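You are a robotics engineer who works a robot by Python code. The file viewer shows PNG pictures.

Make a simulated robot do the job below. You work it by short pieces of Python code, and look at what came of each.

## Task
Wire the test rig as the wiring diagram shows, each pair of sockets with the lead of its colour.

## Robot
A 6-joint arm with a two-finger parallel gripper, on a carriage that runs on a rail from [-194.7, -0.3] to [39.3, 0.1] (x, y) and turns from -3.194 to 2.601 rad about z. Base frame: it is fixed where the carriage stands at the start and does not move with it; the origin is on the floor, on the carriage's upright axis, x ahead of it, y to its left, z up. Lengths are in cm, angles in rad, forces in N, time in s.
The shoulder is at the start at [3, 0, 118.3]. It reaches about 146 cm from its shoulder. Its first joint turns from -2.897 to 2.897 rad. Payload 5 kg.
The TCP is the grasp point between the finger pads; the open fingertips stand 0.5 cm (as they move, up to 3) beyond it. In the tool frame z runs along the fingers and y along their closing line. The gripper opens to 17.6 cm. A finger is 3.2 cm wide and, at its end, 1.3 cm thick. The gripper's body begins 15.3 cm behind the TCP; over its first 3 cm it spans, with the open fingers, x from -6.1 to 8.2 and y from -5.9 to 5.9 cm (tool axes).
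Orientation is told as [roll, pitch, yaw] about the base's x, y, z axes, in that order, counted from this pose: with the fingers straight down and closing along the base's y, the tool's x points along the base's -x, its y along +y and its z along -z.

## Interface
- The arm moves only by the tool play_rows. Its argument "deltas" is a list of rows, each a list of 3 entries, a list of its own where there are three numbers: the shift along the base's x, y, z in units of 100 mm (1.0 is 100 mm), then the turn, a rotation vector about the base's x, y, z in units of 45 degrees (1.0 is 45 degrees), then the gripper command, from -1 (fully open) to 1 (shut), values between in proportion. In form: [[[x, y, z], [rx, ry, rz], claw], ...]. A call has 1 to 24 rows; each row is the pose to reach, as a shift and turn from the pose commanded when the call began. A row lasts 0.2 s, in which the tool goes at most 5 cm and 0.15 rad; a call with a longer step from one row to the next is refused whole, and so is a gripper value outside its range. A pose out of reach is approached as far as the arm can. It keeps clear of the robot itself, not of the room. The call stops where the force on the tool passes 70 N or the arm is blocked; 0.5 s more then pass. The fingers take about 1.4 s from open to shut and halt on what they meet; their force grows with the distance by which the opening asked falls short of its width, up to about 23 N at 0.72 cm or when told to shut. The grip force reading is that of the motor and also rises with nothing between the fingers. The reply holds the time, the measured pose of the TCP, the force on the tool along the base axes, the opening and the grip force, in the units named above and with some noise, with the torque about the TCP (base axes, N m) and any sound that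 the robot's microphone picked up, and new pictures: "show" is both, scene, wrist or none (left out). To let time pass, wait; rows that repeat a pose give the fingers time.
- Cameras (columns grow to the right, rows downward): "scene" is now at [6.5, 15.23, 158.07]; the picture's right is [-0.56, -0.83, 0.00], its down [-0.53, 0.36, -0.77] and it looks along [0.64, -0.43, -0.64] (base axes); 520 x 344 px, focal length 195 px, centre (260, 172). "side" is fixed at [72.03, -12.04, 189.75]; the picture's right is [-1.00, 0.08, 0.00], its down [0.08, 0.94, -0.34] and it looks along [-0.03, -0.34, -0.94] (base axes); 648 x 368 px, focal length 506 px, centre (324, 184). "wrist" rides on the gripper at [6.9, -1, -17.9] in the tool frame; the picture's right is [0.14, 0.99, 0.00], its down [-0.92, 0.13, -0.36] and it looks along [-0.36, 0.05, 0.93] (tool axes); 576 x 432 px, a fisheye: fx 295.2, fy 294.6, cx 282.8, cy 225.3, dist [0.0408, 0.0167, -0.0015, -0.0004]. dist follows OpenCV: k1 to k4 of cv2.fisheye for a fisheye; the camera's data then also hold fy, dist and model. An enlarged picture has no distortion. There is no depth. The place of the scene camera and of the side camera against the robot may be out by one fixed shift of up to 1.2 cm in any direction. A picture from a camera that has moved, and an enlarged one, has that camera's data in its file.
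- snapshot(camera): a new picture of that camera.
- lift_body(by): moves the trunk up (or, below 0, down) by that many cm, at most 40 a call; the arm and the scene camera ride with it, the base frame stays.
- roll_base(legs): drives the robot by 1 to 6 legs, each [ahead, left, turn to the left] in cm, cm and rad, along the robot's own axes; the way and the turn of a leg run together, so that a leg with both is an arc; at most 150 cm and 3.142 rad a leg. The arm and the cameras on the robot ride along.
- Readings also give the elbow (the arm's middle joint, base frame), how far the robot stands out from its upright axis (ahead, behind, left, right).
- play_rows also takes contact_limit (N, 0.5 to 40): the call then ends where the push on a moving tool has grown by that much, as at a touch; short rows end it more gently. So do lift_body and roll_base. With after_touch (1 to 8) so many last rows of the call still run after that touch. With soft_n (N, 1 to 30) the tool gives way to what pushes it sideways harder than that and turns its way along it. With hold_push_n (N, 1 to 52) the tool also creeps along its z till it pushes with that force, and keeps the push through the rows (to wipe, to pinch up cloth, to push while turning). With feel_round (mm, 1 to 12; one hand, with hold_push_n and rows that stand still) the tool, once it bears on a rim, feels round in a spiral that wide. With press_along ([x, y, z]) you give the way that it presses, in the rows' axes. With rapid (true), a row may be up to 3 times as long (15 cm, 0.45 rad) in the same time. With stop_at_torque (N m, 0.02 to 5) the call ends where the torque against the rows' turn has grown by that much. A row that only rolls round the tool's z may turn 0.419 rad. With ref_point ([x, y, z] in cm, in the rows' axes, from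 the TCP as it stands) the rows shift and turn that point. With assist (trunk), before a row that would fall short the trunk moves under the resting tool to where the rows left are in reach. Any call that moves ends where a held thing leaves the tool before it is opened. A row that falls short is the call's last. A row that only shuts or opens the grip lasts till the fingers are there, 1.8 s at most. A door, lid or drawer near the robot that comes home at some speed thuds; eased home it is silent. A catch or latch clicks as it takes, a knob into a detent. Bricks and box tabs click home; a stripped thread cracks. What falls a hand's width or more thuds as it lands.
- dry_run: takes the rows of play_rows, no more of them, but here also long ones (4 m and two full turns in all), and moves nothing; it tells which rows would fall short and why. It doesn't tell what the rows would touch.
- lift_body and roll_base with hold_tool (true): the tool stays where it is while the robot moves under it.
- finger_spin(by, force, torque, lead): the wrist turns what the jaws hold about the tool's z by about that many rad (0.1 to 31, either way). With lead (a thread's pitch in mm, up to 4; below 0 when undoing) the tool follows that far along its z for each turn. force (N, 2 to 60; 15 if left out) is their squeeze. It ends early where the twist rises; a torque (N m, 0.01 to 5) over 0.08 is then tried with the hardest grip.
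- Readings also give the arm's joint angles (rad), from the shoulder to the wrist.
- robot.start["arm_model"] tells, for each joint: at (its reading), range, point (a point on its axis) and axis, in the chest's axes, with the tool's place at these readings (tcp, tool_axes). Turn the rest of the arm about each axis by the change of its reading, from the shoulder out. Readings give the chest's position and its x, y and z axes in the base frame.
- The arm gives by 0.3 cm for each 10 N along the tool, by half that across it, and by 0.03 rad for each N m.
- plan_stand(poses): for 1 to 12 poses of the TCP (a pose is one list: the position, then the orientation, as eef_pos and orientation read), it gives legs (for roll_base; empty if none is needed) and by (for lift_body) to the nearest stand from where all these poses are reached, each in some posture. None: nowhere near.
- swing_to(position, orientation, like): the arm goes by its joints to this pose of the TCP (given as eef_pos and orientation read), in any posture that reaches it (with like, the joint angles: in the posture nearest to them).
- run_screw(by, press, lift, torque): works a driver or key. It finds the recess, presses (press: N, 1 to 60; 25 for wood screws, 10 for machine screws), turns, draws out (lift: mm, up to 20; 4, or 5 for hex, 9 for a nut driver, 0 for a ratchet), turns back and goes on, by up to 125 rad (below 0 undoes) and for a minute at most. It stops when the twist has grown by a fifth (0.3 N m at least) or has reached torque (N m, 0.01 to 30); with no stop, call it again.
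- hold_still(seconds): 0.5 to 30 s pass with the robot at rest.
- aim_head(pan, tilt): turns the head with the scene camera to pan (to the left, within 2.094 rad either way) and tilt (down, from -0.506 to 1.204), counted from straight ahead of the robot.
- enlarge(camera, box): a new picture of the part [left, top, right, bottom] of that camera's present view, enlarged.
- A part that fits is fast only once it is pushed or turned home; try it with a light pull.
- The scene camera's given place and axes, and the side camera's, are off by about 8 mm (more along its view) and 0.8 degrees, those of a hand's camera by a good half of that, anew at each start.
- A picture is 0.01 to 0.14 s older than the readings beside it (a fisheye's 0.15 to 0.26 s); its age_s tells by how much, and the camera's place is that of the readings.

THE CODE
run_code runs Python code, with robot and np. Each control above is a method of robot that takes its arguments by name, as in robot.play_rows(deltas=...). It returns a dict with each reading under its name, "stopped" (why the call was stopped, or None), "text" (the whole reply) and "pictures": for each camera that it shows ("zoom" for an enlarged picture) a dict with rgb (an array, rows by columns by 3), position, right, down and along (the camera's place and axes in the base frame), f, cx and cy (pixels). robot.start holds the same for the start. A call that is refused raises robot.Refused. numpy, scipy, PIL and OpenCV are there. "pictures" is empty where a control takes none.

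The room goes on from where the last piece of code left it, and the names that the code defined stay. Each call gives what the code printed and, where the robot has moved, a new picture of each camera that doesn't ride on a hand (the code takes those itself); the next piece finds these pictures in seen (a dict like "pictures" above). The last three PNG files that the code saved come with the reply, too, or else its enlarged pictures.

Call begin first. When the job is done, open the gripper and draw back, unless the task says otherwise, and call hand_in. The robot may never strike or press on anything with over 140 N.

Request:
begin()

```text
The code runs in /workdir/runs/start0.
time_s: 0.0
eef_pos: [65.62, 7.27, 116.69]
orientation: [0.0, 0.001, 0.002]
wrist_force: [0.7, 0.2, -0.6]
ft_torque: [-0.02, 0.01, 0.02]
gripper_width: 17.59
grasp_force: 0.1
joint angles: [-0.115, 0.328, 0.0, 1.981, 0.0, 0.833, 0.115]
elbow: [28.02, 2.76, 178.51]
trunk travel left (down, up): [-15.0, 20.0]
robot x, y, heading: [-0.21, -0.52, 0.001]
stands out: [71.7, 217.7, 35.7, 24.7]
chest position: [-0.09, -0.05, 118.17]
chest axes: [[1.0, 0.0, 0.0], [0.0, 1.0, 0.0], [0.0, 0.0, 1.0]]
head pan, tilt: [-0.597, 0.689]
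at 0 s; pictures: scene, side
```

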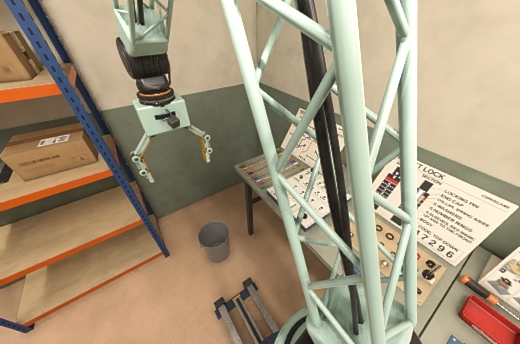

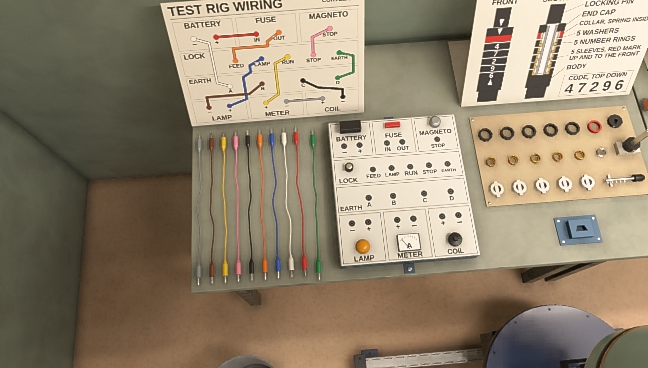

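```python
from PIL import Image
import cv2
print(robot.start.keys())
print(robot.start['arm_model'])
def save(pic,name):
    Image.fromarray(np.asarray(pic['rgb']).astype(np.uint8)).save(name)
r=robot.enlarge(camera='side',box=[155,0,375,130]); z1=r['pictures']['zoom']; save(z1,'a.png')
print({k:v for k,v in z1.items() if k!='rgb'}, z1['rgb'].shape)
r=robot.enlarge(camera='side',box=[320,105,490,280]); z2=r['pictures']['zoom']; save(z2,'b.png')
r=robot.enlarge(camera='side',box=[180,120,340,295]); z3=r['pictures']['zoom']; save(z3,'c.png')
print(r['text'])
```

```text
dict_keys(['stopped', 'text', 'time_s', 'eef_pos', 'orientation', 'wrist_force', 'ft_torque', 'gripper_width', 'grasp_force', 'joint angles', 'elbow', 'trunk travel left (down, up)', 'robot x, y, heading', 'stands out', 'chest position', 'chest axes', 'head pan, tilt', 'pictures', 'arm_model'])
{'at': [-0.11537, 0.32795, 0.0, 1.98147, 0.0, 0.832, 0.11537], 'range': [[-2.86234, 2.86234], [-1.46608, 2.05949], [0.0, 0.0], [0.03491, 2.56563], [-2.86234, 2.86234], [-2.00713, 2.00713], [-3.00197, 3.00197]], 'point': [[3.0, 0.0, -17.8], [3.0, 0.0, 0.0], [9.24, 0.72, 18.45], [28.02, 2.9, 60.05], [42.08, 4.53, 53.24], [65.58, 7.26, 31.7], [65.58, 7.26, 24.7]], 'axis': [[0.0, 0.0, -1.0], [-0.1152, 0.9933, 0.0], [0.0, 0.0, 0.0], [-0.1152, 0.9933, 0.0], [0.7344, 0.0852, -0.6733], [-0.1152, 0.9933, 0.0], [0.0, 0.0, -1.0]], 'slides': [False, False, False, False, False, False, False], 'tcp': [65.58, 7.26, -1.6], 'tool_axes': [[-1.0, -0.0001, 0.0], [-0.0001, 1.0, 0.0], [0.0, 0.0, -1.0]]}
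{'position': array([ 72.03, -12.04, 189.75]), 'right': array([-0.9964,  0.0843,  0.    ]), 'down': array([ 0.0793,  0.9367, -0.3411]), 'along': array([-0.0288, -0.3398, -0.94  ]), 'f': 1431.1, 'cx': 491.0, 'cy': 520.9, 'age_s': 0.038} (368, 648, 3)
2.10 times; it has an f, cx and cy of its own
at 0 s; pictures: a.png, b.png, c.png
```

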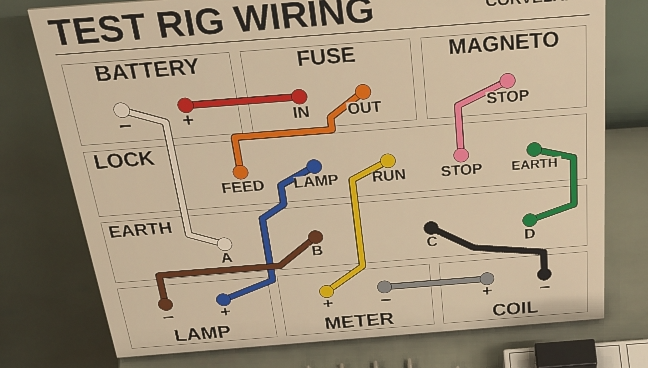

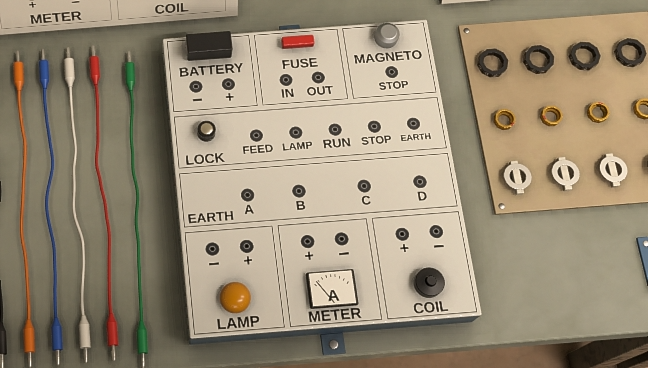

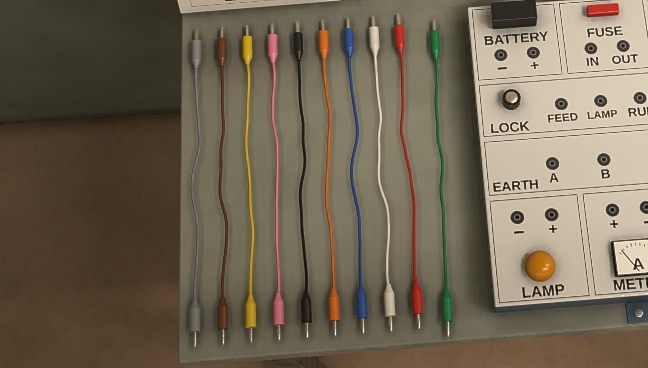

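```python
import time
r=robot.snapshot(camera='wrist'); w=r['pictures']['wrist']; save(w,'a.png')
print({k:v for k,v in w.items() if k!='rgb'})
r=robot.enlarge(camera='side',box=[185,240,295,300]); save(r['pictures']['zoom'],'b.png')
r=robot.enlarge(camera='scene',box=[110,70,240,200]); save(r['pictures']['zoom'],'c.png')
print({k:v for k,v in robot.start['pictures']['scene'].items() if k!='rgb'})
```

```text
{'position': array([ 58.73,   6.27, 134.59]), 'right': array([-1.386e-01,  9.904e-01,  1.000e-04]), 'down': array([0.923 , 0.1292, 0.3623]), 'along': array([ 0.3589,  0.0503, -0.932 ]), 'f': 295.2, 'cx': 282.8, 'cy': 225.3, 'fy': 294.6, 'dist': array([ 0.0408,  0.0167, -0.0015, -0.0004]), 'model': 'fisheye', 'age_s': 0.187}
{'position': array([  6.5 ,  15.23, 158.07]), 'right': array([-0.5615, -0.8275,  0.    ]), 'down': array([-0.5264,  0.3572, -0.7716]), 'along': array([ 0.6384, -0.4332, -0.6362]), 'f': 194.6, 'cx': 260.0, 'cy': 172.0, 'age_s': 0.044}
at 0 s; pictures: a.png, b.png, c.png
```

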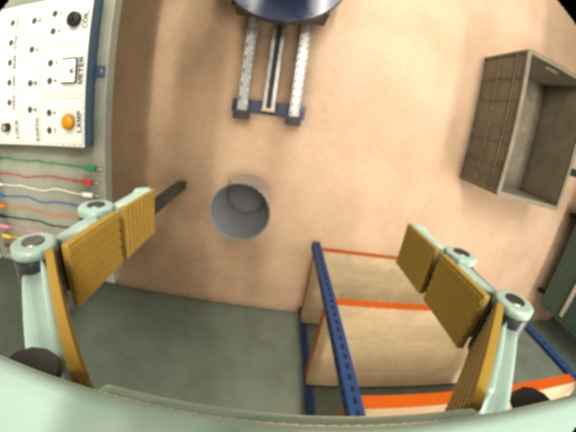

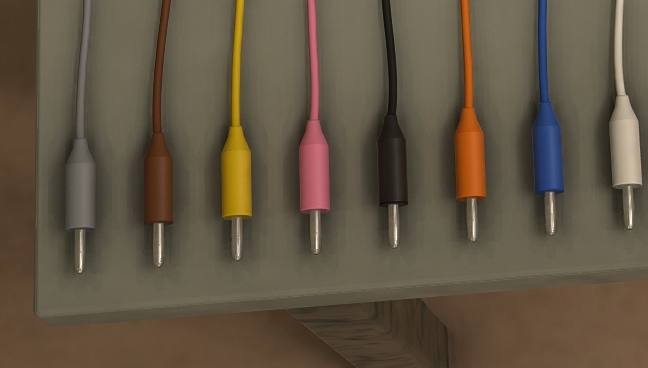

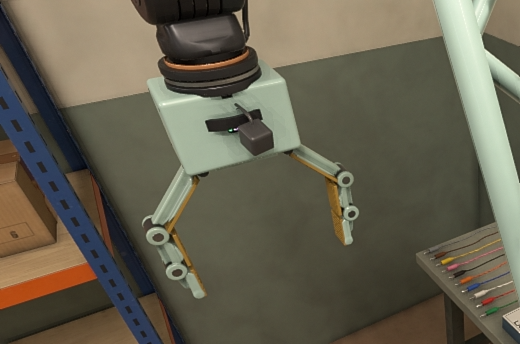

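```python
from scipy.spatial.transform import Rotation as Ro, Slerp
np.set_printoptions(precision=3,suppress=True,linewidth=160)
R0=np.diag([-1.,1,-1])
def Rof(o): return Ro.from_euler('xyz',o).as_matrix()@R0
def oof(R): return Ro.from_matrix(R@R0.T).as_euler('xyz')
class S: pass
st=S(); st.r=robot.start; st.g=-1.0
st.p=np.array(robot.start['eef_pos'],float); st.R=Rof([0,0,0])   # commanded pose (tracked)
def gw(w): return float(np.clip(1-2*w/17.6,-1,1))
def meas(r=None):
    r=r or st.r
    return np.array(r['eef_pos'],float),Rof(r['orientation'])
def brief(r=None):
    r=r or st.r
    print('t',r['time_s'],'p',r['eef_pos'],'o',r['orientation'],'F',r['wrist_force'],'w',r['gripper_width'],'gf',r['grasp_force'],'q',r['joint angles'],'stop',r['stopped'])
def rows_to(wps,step=4.0,rstep=0.12,p0=None,Rr0=None):
    p=st.p if p0 is None else p0; R=st.R if Rr0 is None else Rr0
    out=[]
    for (p1,R1,g) in wps:
        p1=np.array(p1,float)
        rv=Ro.from_matrix(R1@R.T).as_rotvec()
        n=max(1,int(np.ceil(max(np.linalg.norm(p1-p)/step,np.linalg.norm(rv)/rstep)-1e-6)))
        for i in range(1,n+1):
            out.append((p+(p1-p)*i/n,Ro.from_rotvec(rv*i/n).as_matrix()@R,g))
        p,R=p1,R1
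    return out
def enc(rows):
    return [[list(map(float,(p-st.p)/10)),list(map(float,Ro.from_matrix(R@st.R.T).as_rotvec()/(np.pi/4))),float(g)] for p,R,g in rows]
def play(rows,**kw):
    i=0
    while i<len(rows):
        ch=rows[i:i+24]
        # keep the turn within a call under pi
        k=len(ch)
        for j,(p,R,g) in enumerate(ch):
            if np.linalg.norm(Ro.from_matrix(R@st.R.T).as_rotvec())>2.8: k=j;break
        ch=ch[:k]; i+=k
        r=robot.play_rows(deltas=enc(ch),**kw); st.r=r; st.g=ch[-1][2]
        pm,Rm=meas(r)
        if r['stopped'] or kw.get('hold_push_n') or kw.get('soft_n') or np.linalg.norm(pm-ch[-1][0])>1.0:
            st.p,st.R=pm,Rm
            if r['stopped']: print('STOPPED:',r['stopped']); return r
            if not(kw.get('hold_push_n') or kw.get('soft_n')): print('OFF TARGET',r['text']); return r
        else: st.p,st.R=ch[-1][0].copy(),ch[-1][1].copy()
    return r
def go(p=None,R=None,g=None,step=4.0,rstep=0.12,**kw):
    p=st.p if p is None else np.array(p,float); R=st.R if R is None else R; g=st.g if g is None else g
    return play(rows_to([(p,R,g)],step,rstep),**kw)
def snap(c='wrist'):
    return robot.snapshot(camera=c)['pictures'][c]
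def zoom(c,box): return robot.enlarge(camera=c,box=[int(b) for b in box])['pictures']['zoom']
def camR(c): return np.array([c['right'],c['down'],c['along']],float)
def ray(c,u,v):
    x=(u-c['cx'])/c['f']; y=(v-c['cy'])/c.get('fy',c['f'])
    if c.get('model')=='fisheye':
        td=np.hypot(x,y); k=c['dist']; t=td
        for _ in range(20): t=td/(1+k[0]*t**2+k[1]*t**4+k[2]*t**6+k[3]*t**8)
        d=np.array([np.sin(t)*x/max(td,1e-9),np.sin(t)*y/max(td,1e-9),np.cos(t)])
    else: d=np.array([x,y,1.]); d/=np.linalg.norm(d)
    return camR(c).T@d
def proj(c,P):
    q=(np.asarray(P,float)-c['position'])@camR(c).T
    if c.get('model')=='fisheye':
        rr=np.hypot(q[...,0],q[...,1]); t=np.arctan2(rr,q[...,2]); k=c['dist']
        td=t*(1+k[0]*t**2+k[1]*t**4+k[2]*t**6+k[3]*t**8)
        x=td*q[...,0]/np.maximum(rr,1e-9); y=td*q[...,1]/np.maximum(rr,1e-9)
    else: x=q[...,0]/q[...,2]; y=q[...,1]/q[...,2]
    return np.stack([c['cx']+c['f']*x,c['cy']+c.get('fy',c['f'])*y],-1)
def onz(c,u,v,z):
    d=ray(c,u,v); return c['position']+d*(z-c['position'][2])/d[2]
def tri(obs):
    A=np.zeros((3,3));b=np.zeros(3)
    for c,u,v in obs:
        d=ray(c,u,v); M=np.eye(3)-np.outer(d,d); A+=M; b+=M@c['position']
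    return np.linalg.solve(A,b)
go(g=gw(1.2)); brief()
save(zoom('scene',[110,70,240,200]),'a.png')
save(snap(),'b.png')
go([48,-45,116]); brief()
w1=snap(); save(w1,'c.png')
```

```text
t 1.6 p [65.63, 7.24, 116.72] o [0.0, 0.001, 0.003] F [-1.5, -0.6, 0.2] w 1.2 gf 0.1 q [-0.115, 0.328, 0.0, 1.981, 0.0, 0.833, 0.115] stop None
t 4.8 p [47.77, -44.88, 115.92] o [0.013, -0.006, 0.0] F [0.0, 1.0, 0.4] w 1.2 gf 0.0 q [0.794, 0.344, 0.0, 1.976, 0.019, 0.829, -0.808] stop None
at 5 s; pictures: scene, side, a.png, b.png, c.png
```

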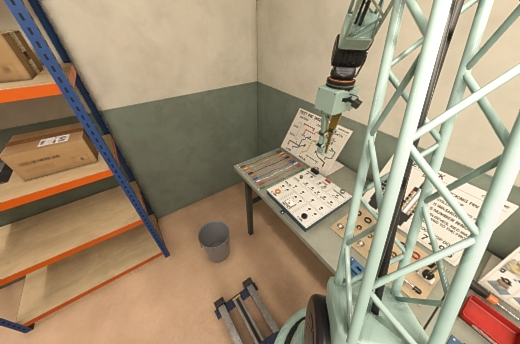

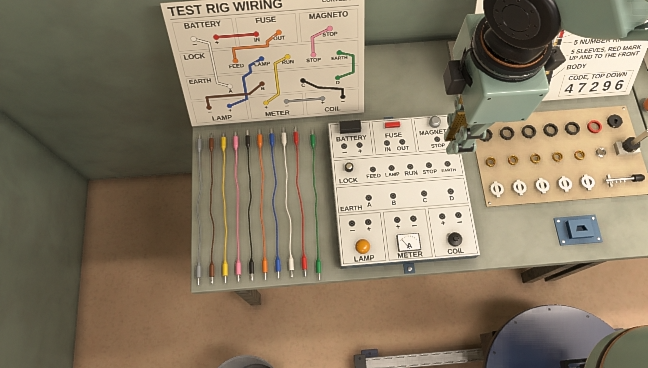

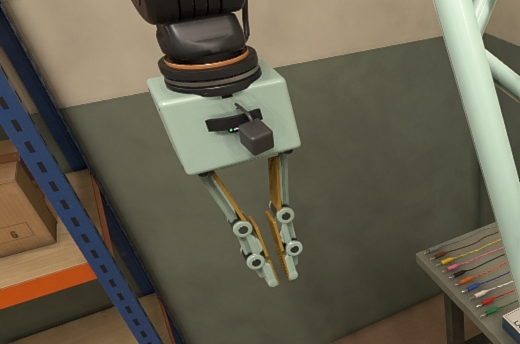

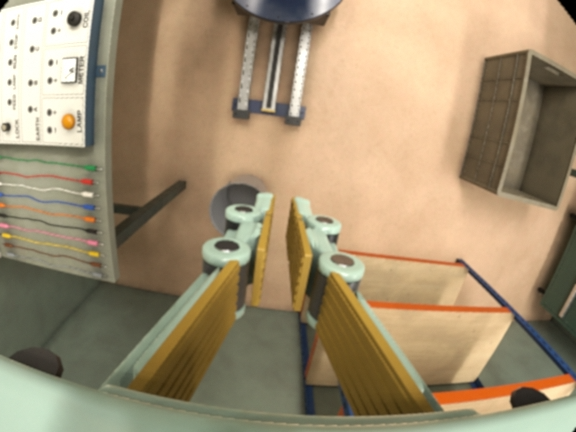

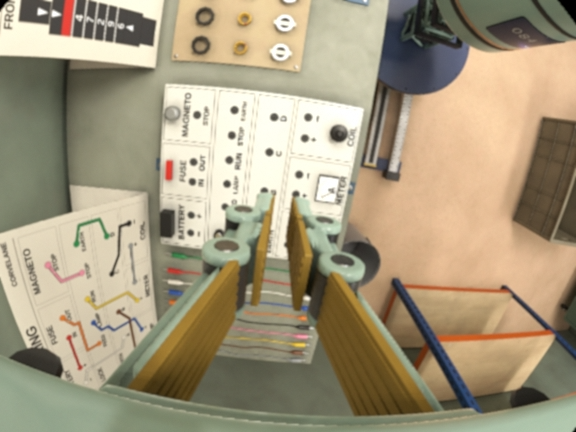

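```python
r=robot.hold_still(seconds=1); st.r=r; brief(); print(r['text'])
z=zoom('wrist',[190,170,380,330]); save(z,'a.png'); print({k:v for k,v in z.items() if k!='rgb'},z['rgb'].shape)
z=zoom('wrist',[150,75,380,265]); save(z,'b.png'); print({k:v for k,v in z.items() if k!='rgb'})
z=zoom('side',[420,70,530,170]); save(z,'c.png')
```

```text
t 5.8 p [47.81, -44.89, 115.95] o [-0.001, 0.001, 0.001] F [-0.5, -0.5, -0.2] w 1.2 gf 0.0 q [0.785, 0.34, 0.0, 1.981, 0.0, 0.82, -0.787] stop None
time_s: 5.8
eef_pos: [47.81, -44.89, 115.95]
orientation: [-0.001, 0.001, 0.001]
wrist_force: [-0.5, -0.5, -0.2]
mean force: [-0.12, 0.07, 0.09]
ft_torque: [-0.02, -0.01, 0.0]
gripper_width: 1.2
grasp_force: 0.0
joint angles: [0.785, 0.34, 0.0, 1.981, 0.0, 0.82, -0.787]
elbow: [21.36, -18.33, 177.81]
trunk travel left (down, up): [-15.0, 20.0]
robot x, y, heading: [-0.21, -0.52, 0.001]
stands out: [62.3, 217.7, 35.7, 52.0]
chest position: [-0.09, -0.05, 118.17]
chest axes: [[1.0, 0.0, 0.0], [0.0, 1.0, 0.0], [0.0, 0.0, 1.0]]
head pan, tilt: [-0.597, 0.689]
{'position': array([ 40.99, -45.85, 133.71]), 'right': array([-0.14 ,  0.99 , -0.001]), 'down': array([0.923, 0.13 , 0.362]), 'along': array([ 0.359,  0.05 , -0.932]), 'f': 835.0, 'cx': 280.7, 'cy': 210.2, 'age_s': 0.178} (576, 576, 3)
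{'position': array([ 40.99, -45.85, 133.71]), 'right': array([-0.14 ,  0.99 , -0.001]), 'down': array([0.923, 0.13 , 0.362]), 'along': array([ 0.359,  0.05 , -0.932]), 'f': 648.5, 'cx': 336.8, 'cy': 432.2, 'age_s': 0.178}
at 6 s; pictures: scene, side, a.png, b.png, c.png
```

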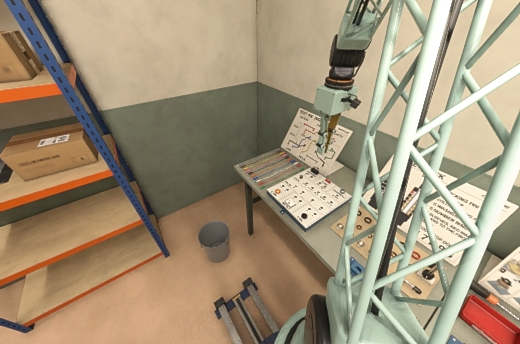

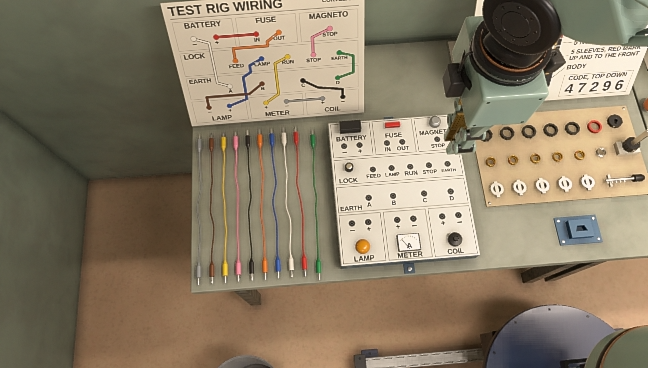

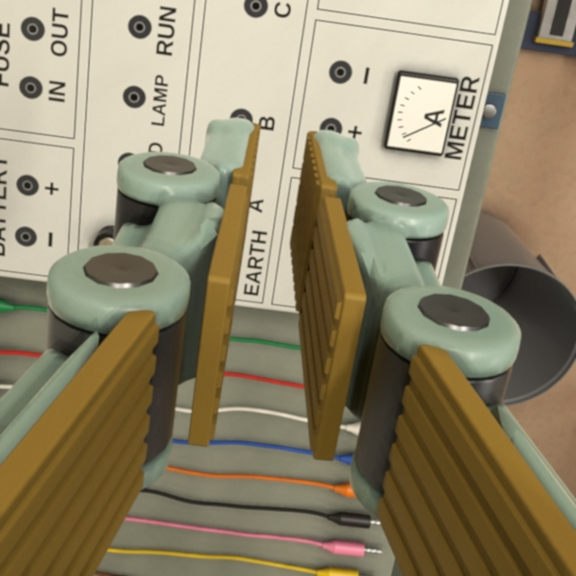

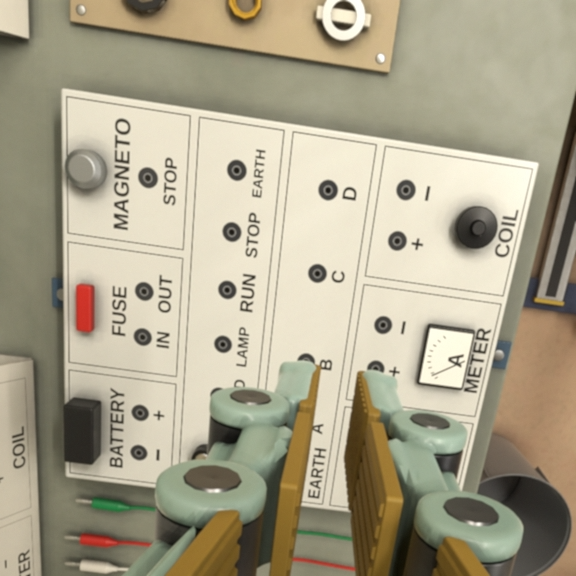

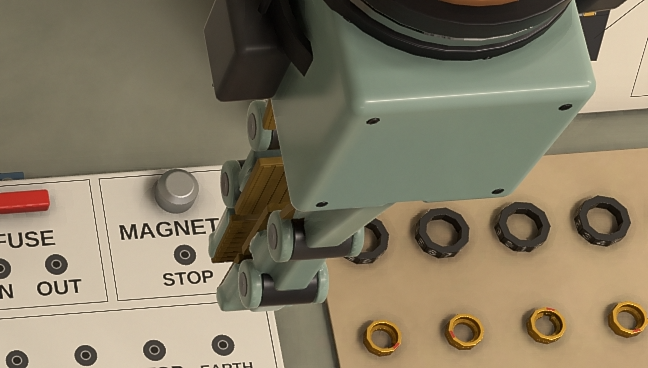

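```python
zw=zoom('wrist',[150,75,380,265])
sidepx={'BAT-':(196,87),'BAT+':(228,84),'IN':(286,80),'OUT':(318,77),'MSTOP':(391,72),'FEED':(256,135),'LLAMP':(295,132),'RUN':(335,129),'LSTOP':(374,126),'LEARTH':(413,123),
'A':(247,195),'B':(299,191),'C':(364,186),'D':(419,182),'LAMP-':(212,248),'LAMP+':(246,246),'MET+':(307,241),'MET-':(342,239),'COIL+':(402,234),'COIL-':(436,231)}
wpx={'BAT-':(138,452),'BAT+':(140,413),'IN':(142,336),'OUT':(144,291),'MSTOP':(148,177),'LLAMP':(222,343),'RUN':(227,289),'LSTOP':(232,231),'LEARTH':(237,170),'C':(317,273),'D':(328,189),'MET-':(383,325),'COIL+':(397,241),'COIL-':(405,189)}
zs=[]
for k in wpx:
    P=tri([(z2,*sidepx[k]),(zw,*wpx[k])]); zs.append(P[2]); print(k,P)
zp=np.mean(zs)
sock={k:onz(z2,*v,zp) for k,v in sidepx.items()}
for k in sock: print(k,sock[k])
```

```text
BAT- [ 63.56  -58.762  85.152]
BAT+ [ 60.105 -58.698  85.331]
IN [ 53.85  -58.693  85.323]
OUT [ 50.41  -58.626  85.539]
MSTOP [ 42.512 -58.594  85.498]
LLAMP [ 53.626 -52.747  84.93 ]
RUN [ 49.426 -52.637  85.203]
LSTOP [ 45.27  -52.613  85.211]
LEARTH [ 41.151 -52.575  85.31 ]
C [ 47.327 -46.184  84.851]
D [ 41.462 -46.198  84.54 ]
MET- [ 50.454 -40.712  84.771]
COIL+ [ 44.234 -40.727  84.651]
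COIL- [ 40.652 -40.778  84.465]
BAT- [ 63.52  -58.53   85.055]
BAT+ [ 60.048 -58.591  85.055]
IN [ 53.759 -58.533  85.055]
OUT [ 50.269 -58.595  85.055]
MSTOP [ 42.314 -58.518  85.055]
FEED [ 57.733 -52.464  85.055]
LLAMP [ 53.574 -52.455  85.055]
RUN [ 49.3   -52.437  85.055]
LSTOP [ 45.124 -52.428  85.055]
LEARTH [ 40.939 -52.42   85.055]
A [ 59.447 -45.892  85.055]
B [ 54.015 -45.872  85.055]
C [ 47.203 -45.846  85.055]
D [ 41.426 -45.799  85.055]
LAMP- [ 63.651 -40.537  85.055]
LAMP+ [ 60.174 -40.455  85.055]
MET+ [ 53.905 -40.455  85.055]
MET- [ 50.312 -40.364  85.055]
COIL+ [ 44.114 -40.373  85.055]
COIL- [ 40.589 -40.396  85.055]
at 6 s; pictures: 019_zoom.png
```

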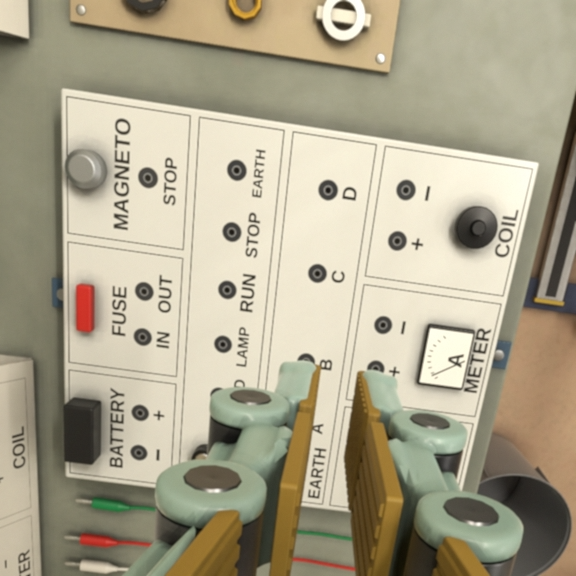

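```python
sd=robot.start['pictures']['side']
# diagram board corners, seen in side and wrist (w1)
print('board BR',tri([(sd,366,111),(w1,148,193)]))
for nm,uv in {'tableFL':(191,292),'tableF':(600,260),'boardBL':(193,126),'boardBR':(364,111),'lockbd BL':(461,106),'tray FL':(486,207),'tray BL':(469,117),'back':(400,43),'bracket':(556,245),'bracket2':(555,217)}.items(): print(nm,onz(sd,*uv,81.5))
def Rt(az,tilt):
    a=np.radians(az);t=np.radians(tilt); d=np.array([np.cos(a),np.sin(a),0]);up=np.array([0,0,1.])
    z=d*np.sin(t)-up*np.cos(t); x=d*np.cos(t)+up*np.sin(t)
    return np.stack([x,np.cross(z,x),z],1)
go([52,-45,108],Rt(90,0)); brief()
go([52,-47,97],Rt(90,-40)); st.r=robot.hold_still(seconds=1); brief()
w=snap(); save(w,'a.png')
uv=proj(w,sock['B']); print(uv)
save(zoom('wrist',[uv[0]-48,uv[1]-48,uv[0]+48,uv[1]+48]),'b.png')
```

```text
board BR [ 57.385 -67.983  83.729]
tableFL [ 98.781 -29.338  81.5  ]
tableF [ 10.778 -28.742  81.5  ]
boardBL [ 98.504 -68.411  81.5  ]
boardBR [ 57.556 -68.964  81.5  ]
lockbd BL [ 34.081 -68.337  81.5  ]
tray FL [ 33.    -42.647  81.5  ]
tray BL [ 32.697 -65.243  81.5  ]
back [ 46.312 -87.431  81.5  ]
bracket [ 19.455 -32.79   81.5  ]
bracket2 [ 18.151 -39.053  81.5  ]
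t 9.0 p [51.87, -44.91, 108.0] o [0.003, 0.001, -1.572] F [-0.5, 0.7, 0.1] w 1.2 gf 0.1 q [0.744, 0.459, 0.0, 1.986, 0.002, 0.695, 0.827] stop None
t 11.9 p [51.88, -46.93, 97.06] o [-0.002, -0.699, -1.565] F [0.1, -0.1, -0.1] w 1.2 gf 0.0 q [0.482, 0.634, 0.0, 2.323, -1.833, 0.628, 2.857] stop None
[319.811 101.993]
at 12 s; pictures: scene, side, a.png, b.png
```

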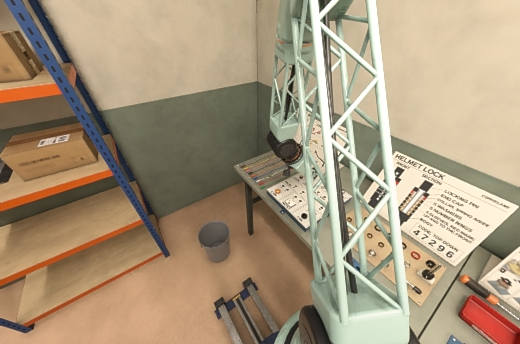

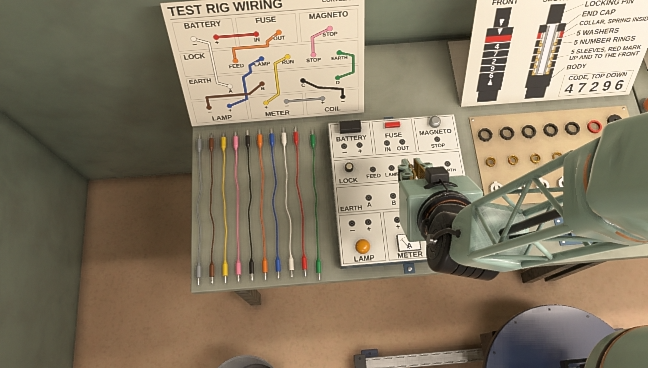

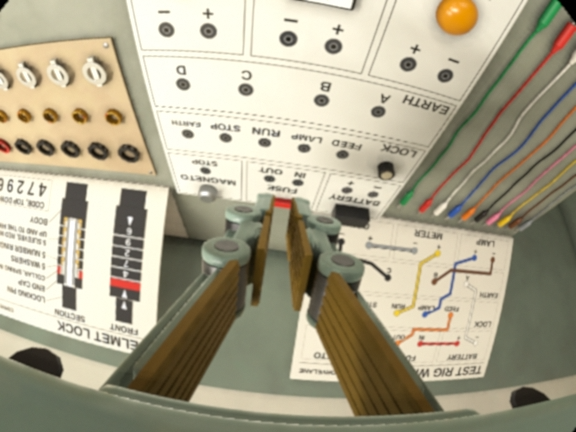

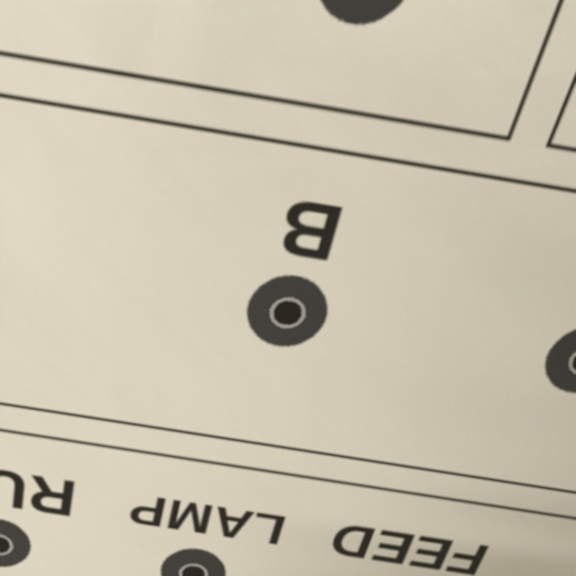

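```python
AM=robot.start['arm_model']; JI=[0,1,3,4,5,6]
Q0=np.array(AM['at']); PT=np.array(AM['point']); AX=np.array(AM['axis']); QR=np.array(AM['range'])
def fk(q,chest):
    R=np.eye(3);t=np.zeros(3); J=[];pts=[]
    for i in JI:
        a=R@AX[i]/np.linalg.norm(AX[i]); p=R@PT[i]+t; J.append((a,p))
        Ri=Ro.from_rotvec(a*(q[i]-Q0[i])).as_matrix(); R=Ri@R; t=Ri@(t-p)+p
    P=R@np.array(AM['tcp'])+t; Rr=R@np.array(AM['tool_axes']).T
    Jm=np.array([np.r_[np.cross(a,P-p),a] for a,p in J]).T
    return P+chest,Rr,Jm,[p+chest for a,p in J]
def ik(p,R,q,chest,n=40):
    q=np.array(q,float)
    for _ in range(n):
        P,Rr,J,_p=fk(q,chest); e=np.r_[p-P,30*Ro.from_matrix(R@Rr.T).as_rotvec()]
        if np.linalg.norm(e)<1e-3: break
        Jw=J.copy(); Jw[3:]*=30
        d=np.linalg.solve(Jw.T@Jw+0.05*np.eye(6),Jw.T@e); d*=min(1,0.3/np.abs(d).max()); q[JI]+=d
    return q,np.linalg.norm(e)
def chest(): return np.array(st.r['chest position'],float)
def simpath(wps,q=None,ch=None,p0=None,Rr0=None):
    q=np.array(st.r['joint angles']) if q is None else q; ch=chest() if ch is None else ch
    qs=[];es=[]
    for p,R,g in rows_to([(a,b,0) for a,b in wps],3,0.08,p0,Rr0):
        q,e=ik(p,R,q,ch); qs.append(q);es.append(e)
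    qs=np.array(qs); m=np.minimum(qs-QR[:,0],QR[:,1]-qs)[:,JI].min(0)
    return dict(q=qs[-1],margin=m,minq6=np.abs(qs[:,5]).min(),err=max(es),dq=np.abs(np.diff(qs,axis=0)).max() if len(qs)>1 else 0)
print(fk(st.r['joint angles'],chest())[:2],meas())
for i in range(5):
    w=snap(); print(w['position'],w['along'],w['right'])
for i in range(3):
    st.r=robot.hold_still(seconds=0.5); brief()
for bx in [-40,-20,0,20]:
  for bz in [0,15]:
    ch=np.array([bx,0,118.17+bz]); 
    q,e=ik(np.array([60,-45,110.]),Rt(90,0),[.7,.45,0,1.9,0,.7,.8],ch)
    print('base',bx,bz)
    for nm,wp in {'near':([96,-33,83],Rt(90,45)),'near2':([72,-33,83],Rt(90,45)),'ins':([63,-58,88],Rt(90,-45)),'ins2':([41,-40,88],Rt(90,-45))}.items():
        s=simpath([wp],q,ch,np.array([60,-45,110.]),Rt(90,0)); print('  ',nm,s['q'],'m',s['margin'].min().round(2),'q6',s['minq6'].round(2),'err',round(s['err'],2))
```

```text
(array([ 51.826, -46.96 ,  96.861]), array([[-0.006,  1.   ,  0.001],
       [ 0.767,  0.005, -0.641],
       [-0.641, -0.003, -0.767]])) (array([ 51.88, -46.93,  97.06]), array([[-0.004,  1.   ,  0.002],
       [ 0.765,  0.005, -0.643],
       [-0.643, -0.002, -0.765]]))
[ 50.94 -30.17 106.37] [ 0.054 -0.874 -0.483] [ 0.99   0.11  -0.089]
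[ 50.94 -30.17 106.37] [ 0.054 -0.874 -0.483] [ 0.99   0.11  -0.089]
[ 50.94 -30.17 106.37] [ 0.054 -0.874 -0.483] [ 0.99   0.11  -0.089]
[ 50.94 -30.17 106.37] [ 0.054 -0.874 -0.483] [ 0.99   0.11  -0.089]
[ 50.94 -30.17 106.37] [ 0.054 -0.874 -0.483] [ 0.99   0.11  -0.089]
t 12.4 p [51.88, -46.93, 97.06] o [-0.002, -0.699, -1.565] F [0.6, 0.3, -0.4] w 1.2 gf 0.0 q [0.482, 0.634, 0.0, 2.323, -1.833, 0.628, 2.857] stop None
t 12.9 p [51.88, -46.93, 97.06] o [-0.002, -0.699, -1.565] F [0.3, 0.7, 0.1] w 1.2 gf 0.0 q [0.482, 0.634, 0.0, 2.323, -1.833, 0.628, 2.857] stop None
t 13.4 p [51.88, -46.93, 97.06] o [-0.002, -0.699, -1.565] F [0.6, -0.8, -0.2] w 1.2 gf 0.1 q [0.482, 0.634, 0.0, 2.323, -1.833, 0.628, 2.857] stop None
base -40 0
   near [0.405 1.489 0.    0.367 0.52  1.643 1.039] m 0.33 q6 1.59 err 34.59
   near2 [0.479 1.487 0.    0.417 0.609 1.652 0.976] m 0.34 q6 1.51 err 11.86
   ins [ 0.332  1.277  0.     0.852 -0.95   0.964  1.791] m 0.62 q6 0.96 err 0.0
   ins2 [ 0.208  0.952  0.     1.747 -1.329  0.793  2.514] m 0.49 q6 0.73 err 0.0
base -40 15
   near [0.405 1.602 0.    0.342 0.516 1.561 1.014] m 0.31 q6 1.31 err 36.1
   near2 [0.479 1.602 0.    0.426 0.597 1.55  0.911] m 0.38 q6 1.28 err 14.04
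   ins [ 0.332  1.465  0.     0.735 -0.992  0.925  1.862] m 0.59 q6 0.9 err 0.0
   ins2 [ 0.208  1.158  0.     1.678 -1.466  0.769  2.706] m 0.3 q6 0.64 err 0.0
base -20 0
   near [0.465 1.611 0.    0.116 0.614 1.791 1.085] m 0.08 q6 1.07 err 16.52
   near2 [0.566 1.327 0.    0.846 0.642 1.482 0.773] m 0.52 q6 1.05 err 0.0
   ins [ 0.407  1.017  0.     1.546 -1.341  0.73   2.29 ] m 0.71 q6 0.66 err 0.0
   ins2 [ 0.277  0.844  0.     2.207 -1.756  0.764  3.015] m -0.01 q6 0.52 err 0.0
base -20 15
   near [ 0.465  1.827  0.    -0.113  0.601  1.782  1.109] m -0.15 q6 0.86 err 17.08
   near2 [0.566 1.533 0.    0.681 0.645 1.45  0.749] m 0.53 q6 0.85 err 0.0
   ins [ 0.407  1.211  0.     1.475 -1.479  0.71   2.474] m 0.53 q6 0.55 err 0.0
   ins2 [ 0.277  1.097  0.     2.131 -1.927  0.812  3.256] m -0.25 q6 0.41 err 0.0
base 0 0
   near [0.546 1.414 0.    0.627 0.649 1.578 0.866] m 0.43 q6 0.83 err 0.0
   near2 [0.687 1.1   0.    1.469 0.624 1.212 0.464] m 0.76 q6 0.83 err 0.0
   ins [ 0.521  0.882  0.     2.005 -1.831  0.687  2.791] m 0.21 q6 0.44 err 0.0
   ins2 [ 0.409  0.85   0.     2.608 -2.215  0.946  3.501] m -0.5 q6 0.35 err 0.0
base 0 15
   near [0.546 1.676 0.    0.319 0.649 1.614 0.893] m 0.28 q6 0.59 err 0.0
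   near2 [0.687 1.297 0.    1.371 0.649 1.132 0.4  ] m 0.68 q6 0.58 err 0.0
   ins [ 0.521  1.111  0.     1.935 -2.003  0.741  3.018] m -0.02 q6 0.31 err 0.0
   ins2 [ 0.409  1.172  0.     2.507 -2.32   1.088  3.7  ] m -0.7 q6 0.24 err 0.0
base 20 0
   near [0.659 1.132 0.    1.372 0.629 1.255 0.518] m 0.45 q6 0.68 err 0.0
   near2 [0.857 0.987 0.    1.856 0.572 1.025 0.227] m 0.44 q6 0.67 err 0.0
   ins [ 0.711  0.828  0.     2.368 -2.322  0.822  3.199] m -0.2 q6 0.27 err 0.0
   ins2 [ 0.741  1.13   0.     2.982 -2.592  1.565  3.796] m -0.79 q6 0.21 err 0.0
base 20 15
   near [0.659 1.327 0.    1.27  0.649 1.18  0.459] m 0.37 q6 0.38 err 0.0
   near2 [0.857 1.206 0.    1.762 0.62  0.921 0.142] m 0.35 q6 0.38 err 0.0
   ins [ 0.711  1.106  0.     2.285 -2.431  0.963  3.372] m -0.37 q6 0.15 err 0.0
   ins2 [ 0.741  1.464  0.     2.809 -2.587  1.703  3.881] m -0.88 q6 0.1 err 0.0
at 13 s; pictures: scene, side
```

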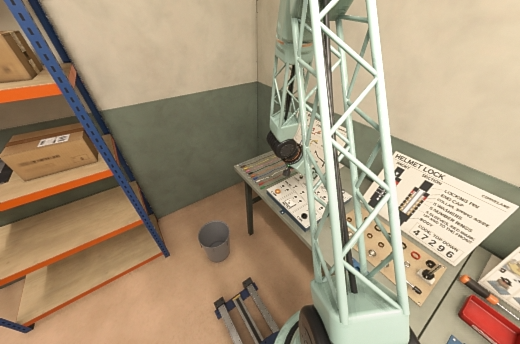

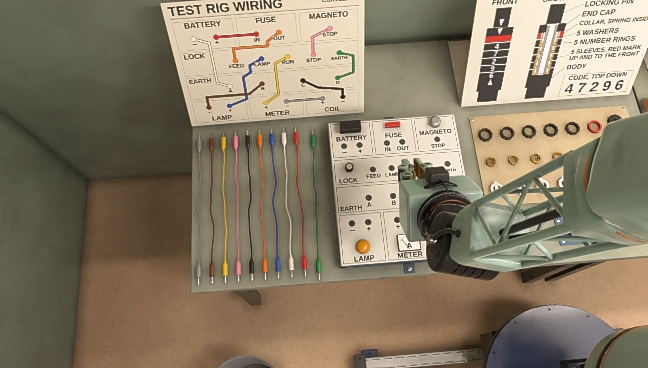

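```python
go([66,-45,110],Rt(90,0)); brief()
def roll(dx,**kw):
    p0,_=meas(); r=robot.roll_base(legs=[[dx,0,0]],**kw); st.r=r; st.p,st.R=meas(); print('base',r['robot x, y, heading'],r['chest position'],r['stopped']); return r
roll(-27); brief()
def settle(p=None,R=None,n=2,tol=0.03,rtol=0.003):
    # bring the measured pose onto the target
    p=st.p.copy() if p is None else np.array(p,float); R=st.R.copy() if R is None else R
    for i in range(n):
        pm,Rm=meas(); dp=p-pm; rv=Ro.from_matrix(R@Rm.T).as_rotvec()
        if np.linalg.norm(dp)<tol and np.linalg.norm(rv)<rtol: break
        row=[list(map(float,dp/10)),list(map(float,rv/(np.pi/4))),float(st.g)]
        st.r=robot.play_rows(deltas=[row,row,row])
    st.p,st.R=p,R
go([52,-45,100],Rt(90,0)); brief()
for i in range(3):
    settle(n=1); brief()
def find_sock(z,uv,rad):
    g=cv2.cvtColor(np.asarray(z['rgb']).astype(np.uint8),cv2.COLOR_RGB2GRAY).astype(np.float32)
    u,v=int(round(uv[0])),int(round(uv[1])); W=int(rad*3)
    x0,y0=max(u-W,0),max(v-W,0); sub=g[y0:v+W,x0:u+W]
    if sub.shape[0]<W or sub.shape[1]<W: return None
    bg=np.percentile(sub,75); th=(bg+np.percentile(sub,3)*1.0+15)/2
    K=4; big=cv2.resize(sub,None,fx=K,fy=K,interpolation=cv2.INTER_CUBIC)
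    cs,_=cv2.findContours((big<th).astype(np.uint8),cv2.RETR_EXTERNAL,cv2.CHAIN_APPROX_NONE)
    best=None
    for c in cs:
        if len(c)<30: continue
        (cx,cy),(a,b),an=cv2.fitEllipse(c); A=cv2.contourArea(c)
        if abs(A/(np.pi*a*b/4)-1)>0.02 or not(0.8<max(a,b)/2/K/rad<1.35): continue
        pts=c[:,0,:]-[cx,cy]; t=np.radians(an); pp=pts@np.array([[np.cos(t),-np.sin(t)],[np.sin(t),np.cos(t)]])
        if np.std(np.hypot(pp[:,0]/(a/2),pp[:,1]/(b/2)))>0.035: continue
        q=np.array([(cx+.5)/K-.5+x0,(cy+.5)/K-.5+y0]); d=np.linalg.norm(q-uv)
        if d<rad*1.9 and (best is None or d<best[0]): best=(d,q)
    return None if best is None else best[1]
def obs_socks(z):
    out={}
    H,Wd=z['rgb'].shape[:2]
    for k,P in sock.items():
        dpt=(P-z['position'])@z['along']
        if dpt<3: continue
        uv=proj(z,P); rad=0.6*z['f']/dpt
        if rad<uv[0]<Wd-rad and rad<uv[1]<H-rad:
            q=find_sock(z,uv,rad)
            if q is not None: out[k]=q
    return out
z=zoom('wrist',[170,10,400,240]); o=obs_socks(z); print({k:(o[k]-proj(z,sock[k])).round(1) for k in o})
im=np.asarray(z['rgb']).astype(np.uint8).copy()
for k in o: cv2.circle(im,tuple(int(round(a)) for a in o[k]),2,(255,0,0),-1)
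Image.fromarray(im).save('a.png')
```

```text
t 15.6 p [65.95, -45.08, 110.09] o [-0.004, -0.001, -1.57] F [-0.3, -0.7, 0.1] w 1.2 gf 0.1 q [0.62, 0.569, 0.0, 1.71, -0.003, 0.864, 0.951] stop None
base [-27.26, -0.03, -0.001] [-27.19, -0.0, 118.39] None
t 17.9 p [38.59, -45.29, 110.0] o [-0.001, 0.0, -1.572] F [0.5, -1.0, -0.5] w 1.2 gf 0.0 q [0.621, 0.569, 0.0, 1.712, 0.0, 0.86, 0.949] stop None
t 19.5 p [52.2, -44.99, 100.08] o [-0.004, 0.0, -1.574] F [0.7, 0.4, -0.2] w 1.2 gf 0.0 q [0.529, 0.803, 0.0, 1.468, -0.003, 0.874, 1.044] stop None
t 20.2 p [51.89, -45.01, 99.97] o [0.0, 0.001, -1.572] F [0.1, 0.3, 0.0] w 1.2 gf 0.1 q [0.532, 0.799, 0.0, 1.478, 0.0, 0.864, 1.038] stop None
t 21.0 p [52.26, -45.04, 100.13] o [0.002, -0.003, -1.566] F [0.6, 1.1, 0.4] w 1.2 gf 0.0 q [0.531, 0.798, 0.0, 1.478, -0.002, 0.86, 1.037] stop None
t 21.7 p [51.69, -44.97, 99.83] o [0.004, -0.003, -1.566] F [-1.2, -0.5, 0.6] w 1.2 gf 0.1 q [0.531, 0.796, 0.0, 1.489, -0.002, 0.853, 1.035] stop None
{'LEARTH': array([4.6, 2.7]), 'A': array([-4.3,  3.5]), 'B': array([-0.9,  4.6]), 'C': array([1.7, 5.7]), 'D': array([2.7, 6.9]), 'LAMP-': array([-6.6,  3.7]), 'LAMP+': array([-6. ,  5.5]), 'MET+': array([-2.7,  6.2]), 'MET-': array([0.4, 8.6]), 'COIL+': array([2.3, 8.9]), 'COIL-': array([4.2, 8.9])}
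at 22 s; pictures: scene, side, a.png
```

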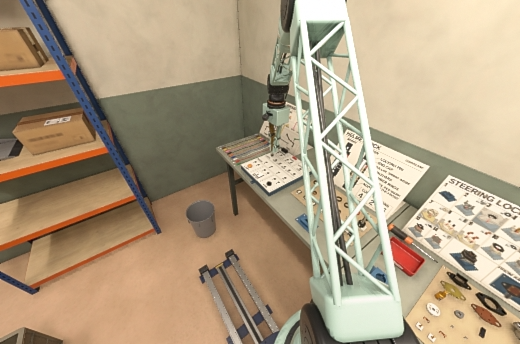

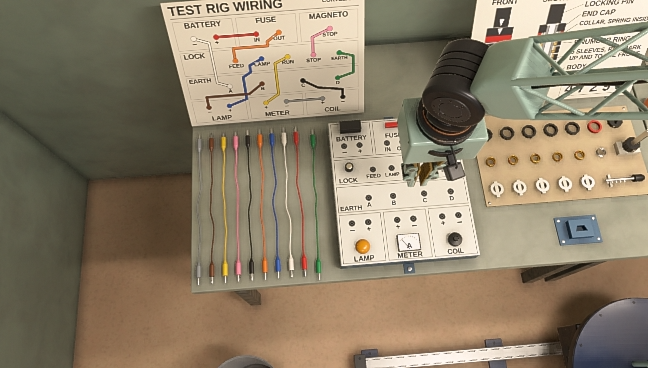

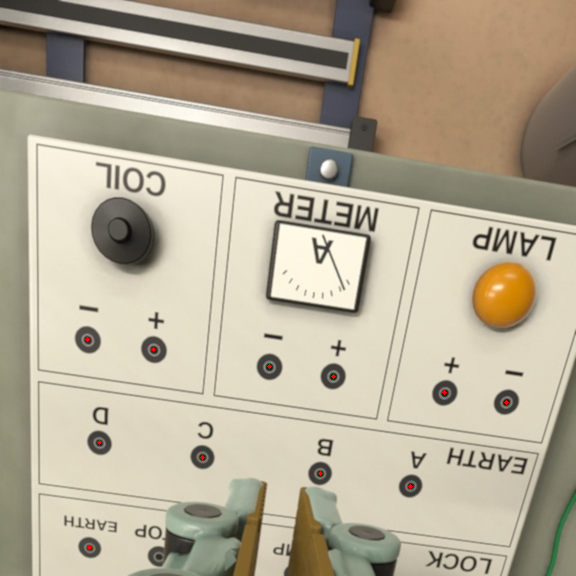

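```python
views=[]
def collect(n=2):
    w=snap(); ks=list(sock); uv=proj(w,np.array([sock[k] for k in ks]))
    ok=(uv[:,0]>40)&(uv[:,0]<536)&(uv[:,1]>15)&(uv[:,1]<330)
    todo=[i for i in range(len(ks)) if ok[i]]; ob={}
    while todo:
        i=min(todo,key=lambda j:uv[j,0]+uv[j,1]); 
        near=[j for j in todo if abs(uv[j]-uv[i]).max()<130]
        lo=uv[near].min(0); hi=np.minimum(uv[near].max(0),lo+130); c=(lo+hi)/2; h=max((hi-lo).max()/2+18,48)
        box=[max(c[0]-h,0),max(c[1]-h,0),min(c[0]+h,576),min(c[1]+h,432)]
        z=zoom('wrist',box); o=obs_socks(z)
        for k in o:
            if k not in ob: ob[k]=(camR(w)@ray(z,*o[k]), z['f'])
        todo=[j for j in todo if j!=i and ks[j] not in ob and not(box[0]+15<uv[j,0]<box[2]-15 and box[1]+15<uv[j,1]<box[3]-15)]
    return dict(r={k:v for k,v in st.r.items() if k!='pictures'},cp=np.array(w['position']),cR=camR(w),ob=ob,cmd=(st.p.copy(),st.R.copy()))
t0=time.time()
for p,R in [([52,-55,98],Rt(90,0)),([52,-58,95],Rt(90,-25)),([52,-55,95],Rt(90,-45)),([44,-48,95],Rt(90,-45)),([61,-50,95],Rt(90,-45)),([52,-52,98],Rt(90,20)),([58,-50,98],Rt(135,0)),([60,-50,98],Rt(180,0)),([60,-50,98],Rt(180,-30)),([52,-44,98],Rt(230,-10)),([52,-42,98],Rt(270,0)),([52,-42,98],Rt(270,30))]:
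    s=simpath([(np.array(p,float),R)])
    if s['margin'].min()<0.05 or s['err']>0.1 or s['minq6']<0.2: print('skip',p,s); continue
    go(p,R); st.r=robot.hold_still(seconds=0.8); v=collect(); views.append(v)
    print(p,len(v['ob']),np.array(st.r['eef_pos'])-p, fk(st.r['joint angles'],chest())[0]-p)
print(time.time()-t0)
save(snap(),'a.png')
```

```text
[52, -55, 98] 17 [-0.18  0.07 -0.24] [-0.177  0.255 -0.35 ]
[52, -58, 95] 10 [-0.16 -0.03 -0.08] [-0.135  0.135 -0.13 ]
[52, -55, 95] 11 [-0.36 -0.03 -0.18] [-0.238  0.251 -0.181]
Traceback (most recent call last):
  File "code9", line 21, in <module>
    go(p,R); st.r=robot.hold_still(seconds=0.8); v=collect(); views.append(v)
                                                   ~~~~~~~^^
  File "code9", line 12, in collect
    z=zoom('wrist',box); o=obs_socks(z)
                           ~~~~~~~~~^^^
  File "code8", line 44, in obs_socks
    q=find_sock(z,uv,rad)
  File "code8", line 30, in find_sock
    if abs(A/(np.pi*a*b/4)-1)>0.02 or not(0.8<max(a,b)/2/K/rad<1.35): continue
           ~^^~~~~~~~~~~~~
ZeroDivisionError: float division by zero
at 29 s; pictures: scene, side, 059_zoom.png, 060_zoom.png, 064_zoom.png
```

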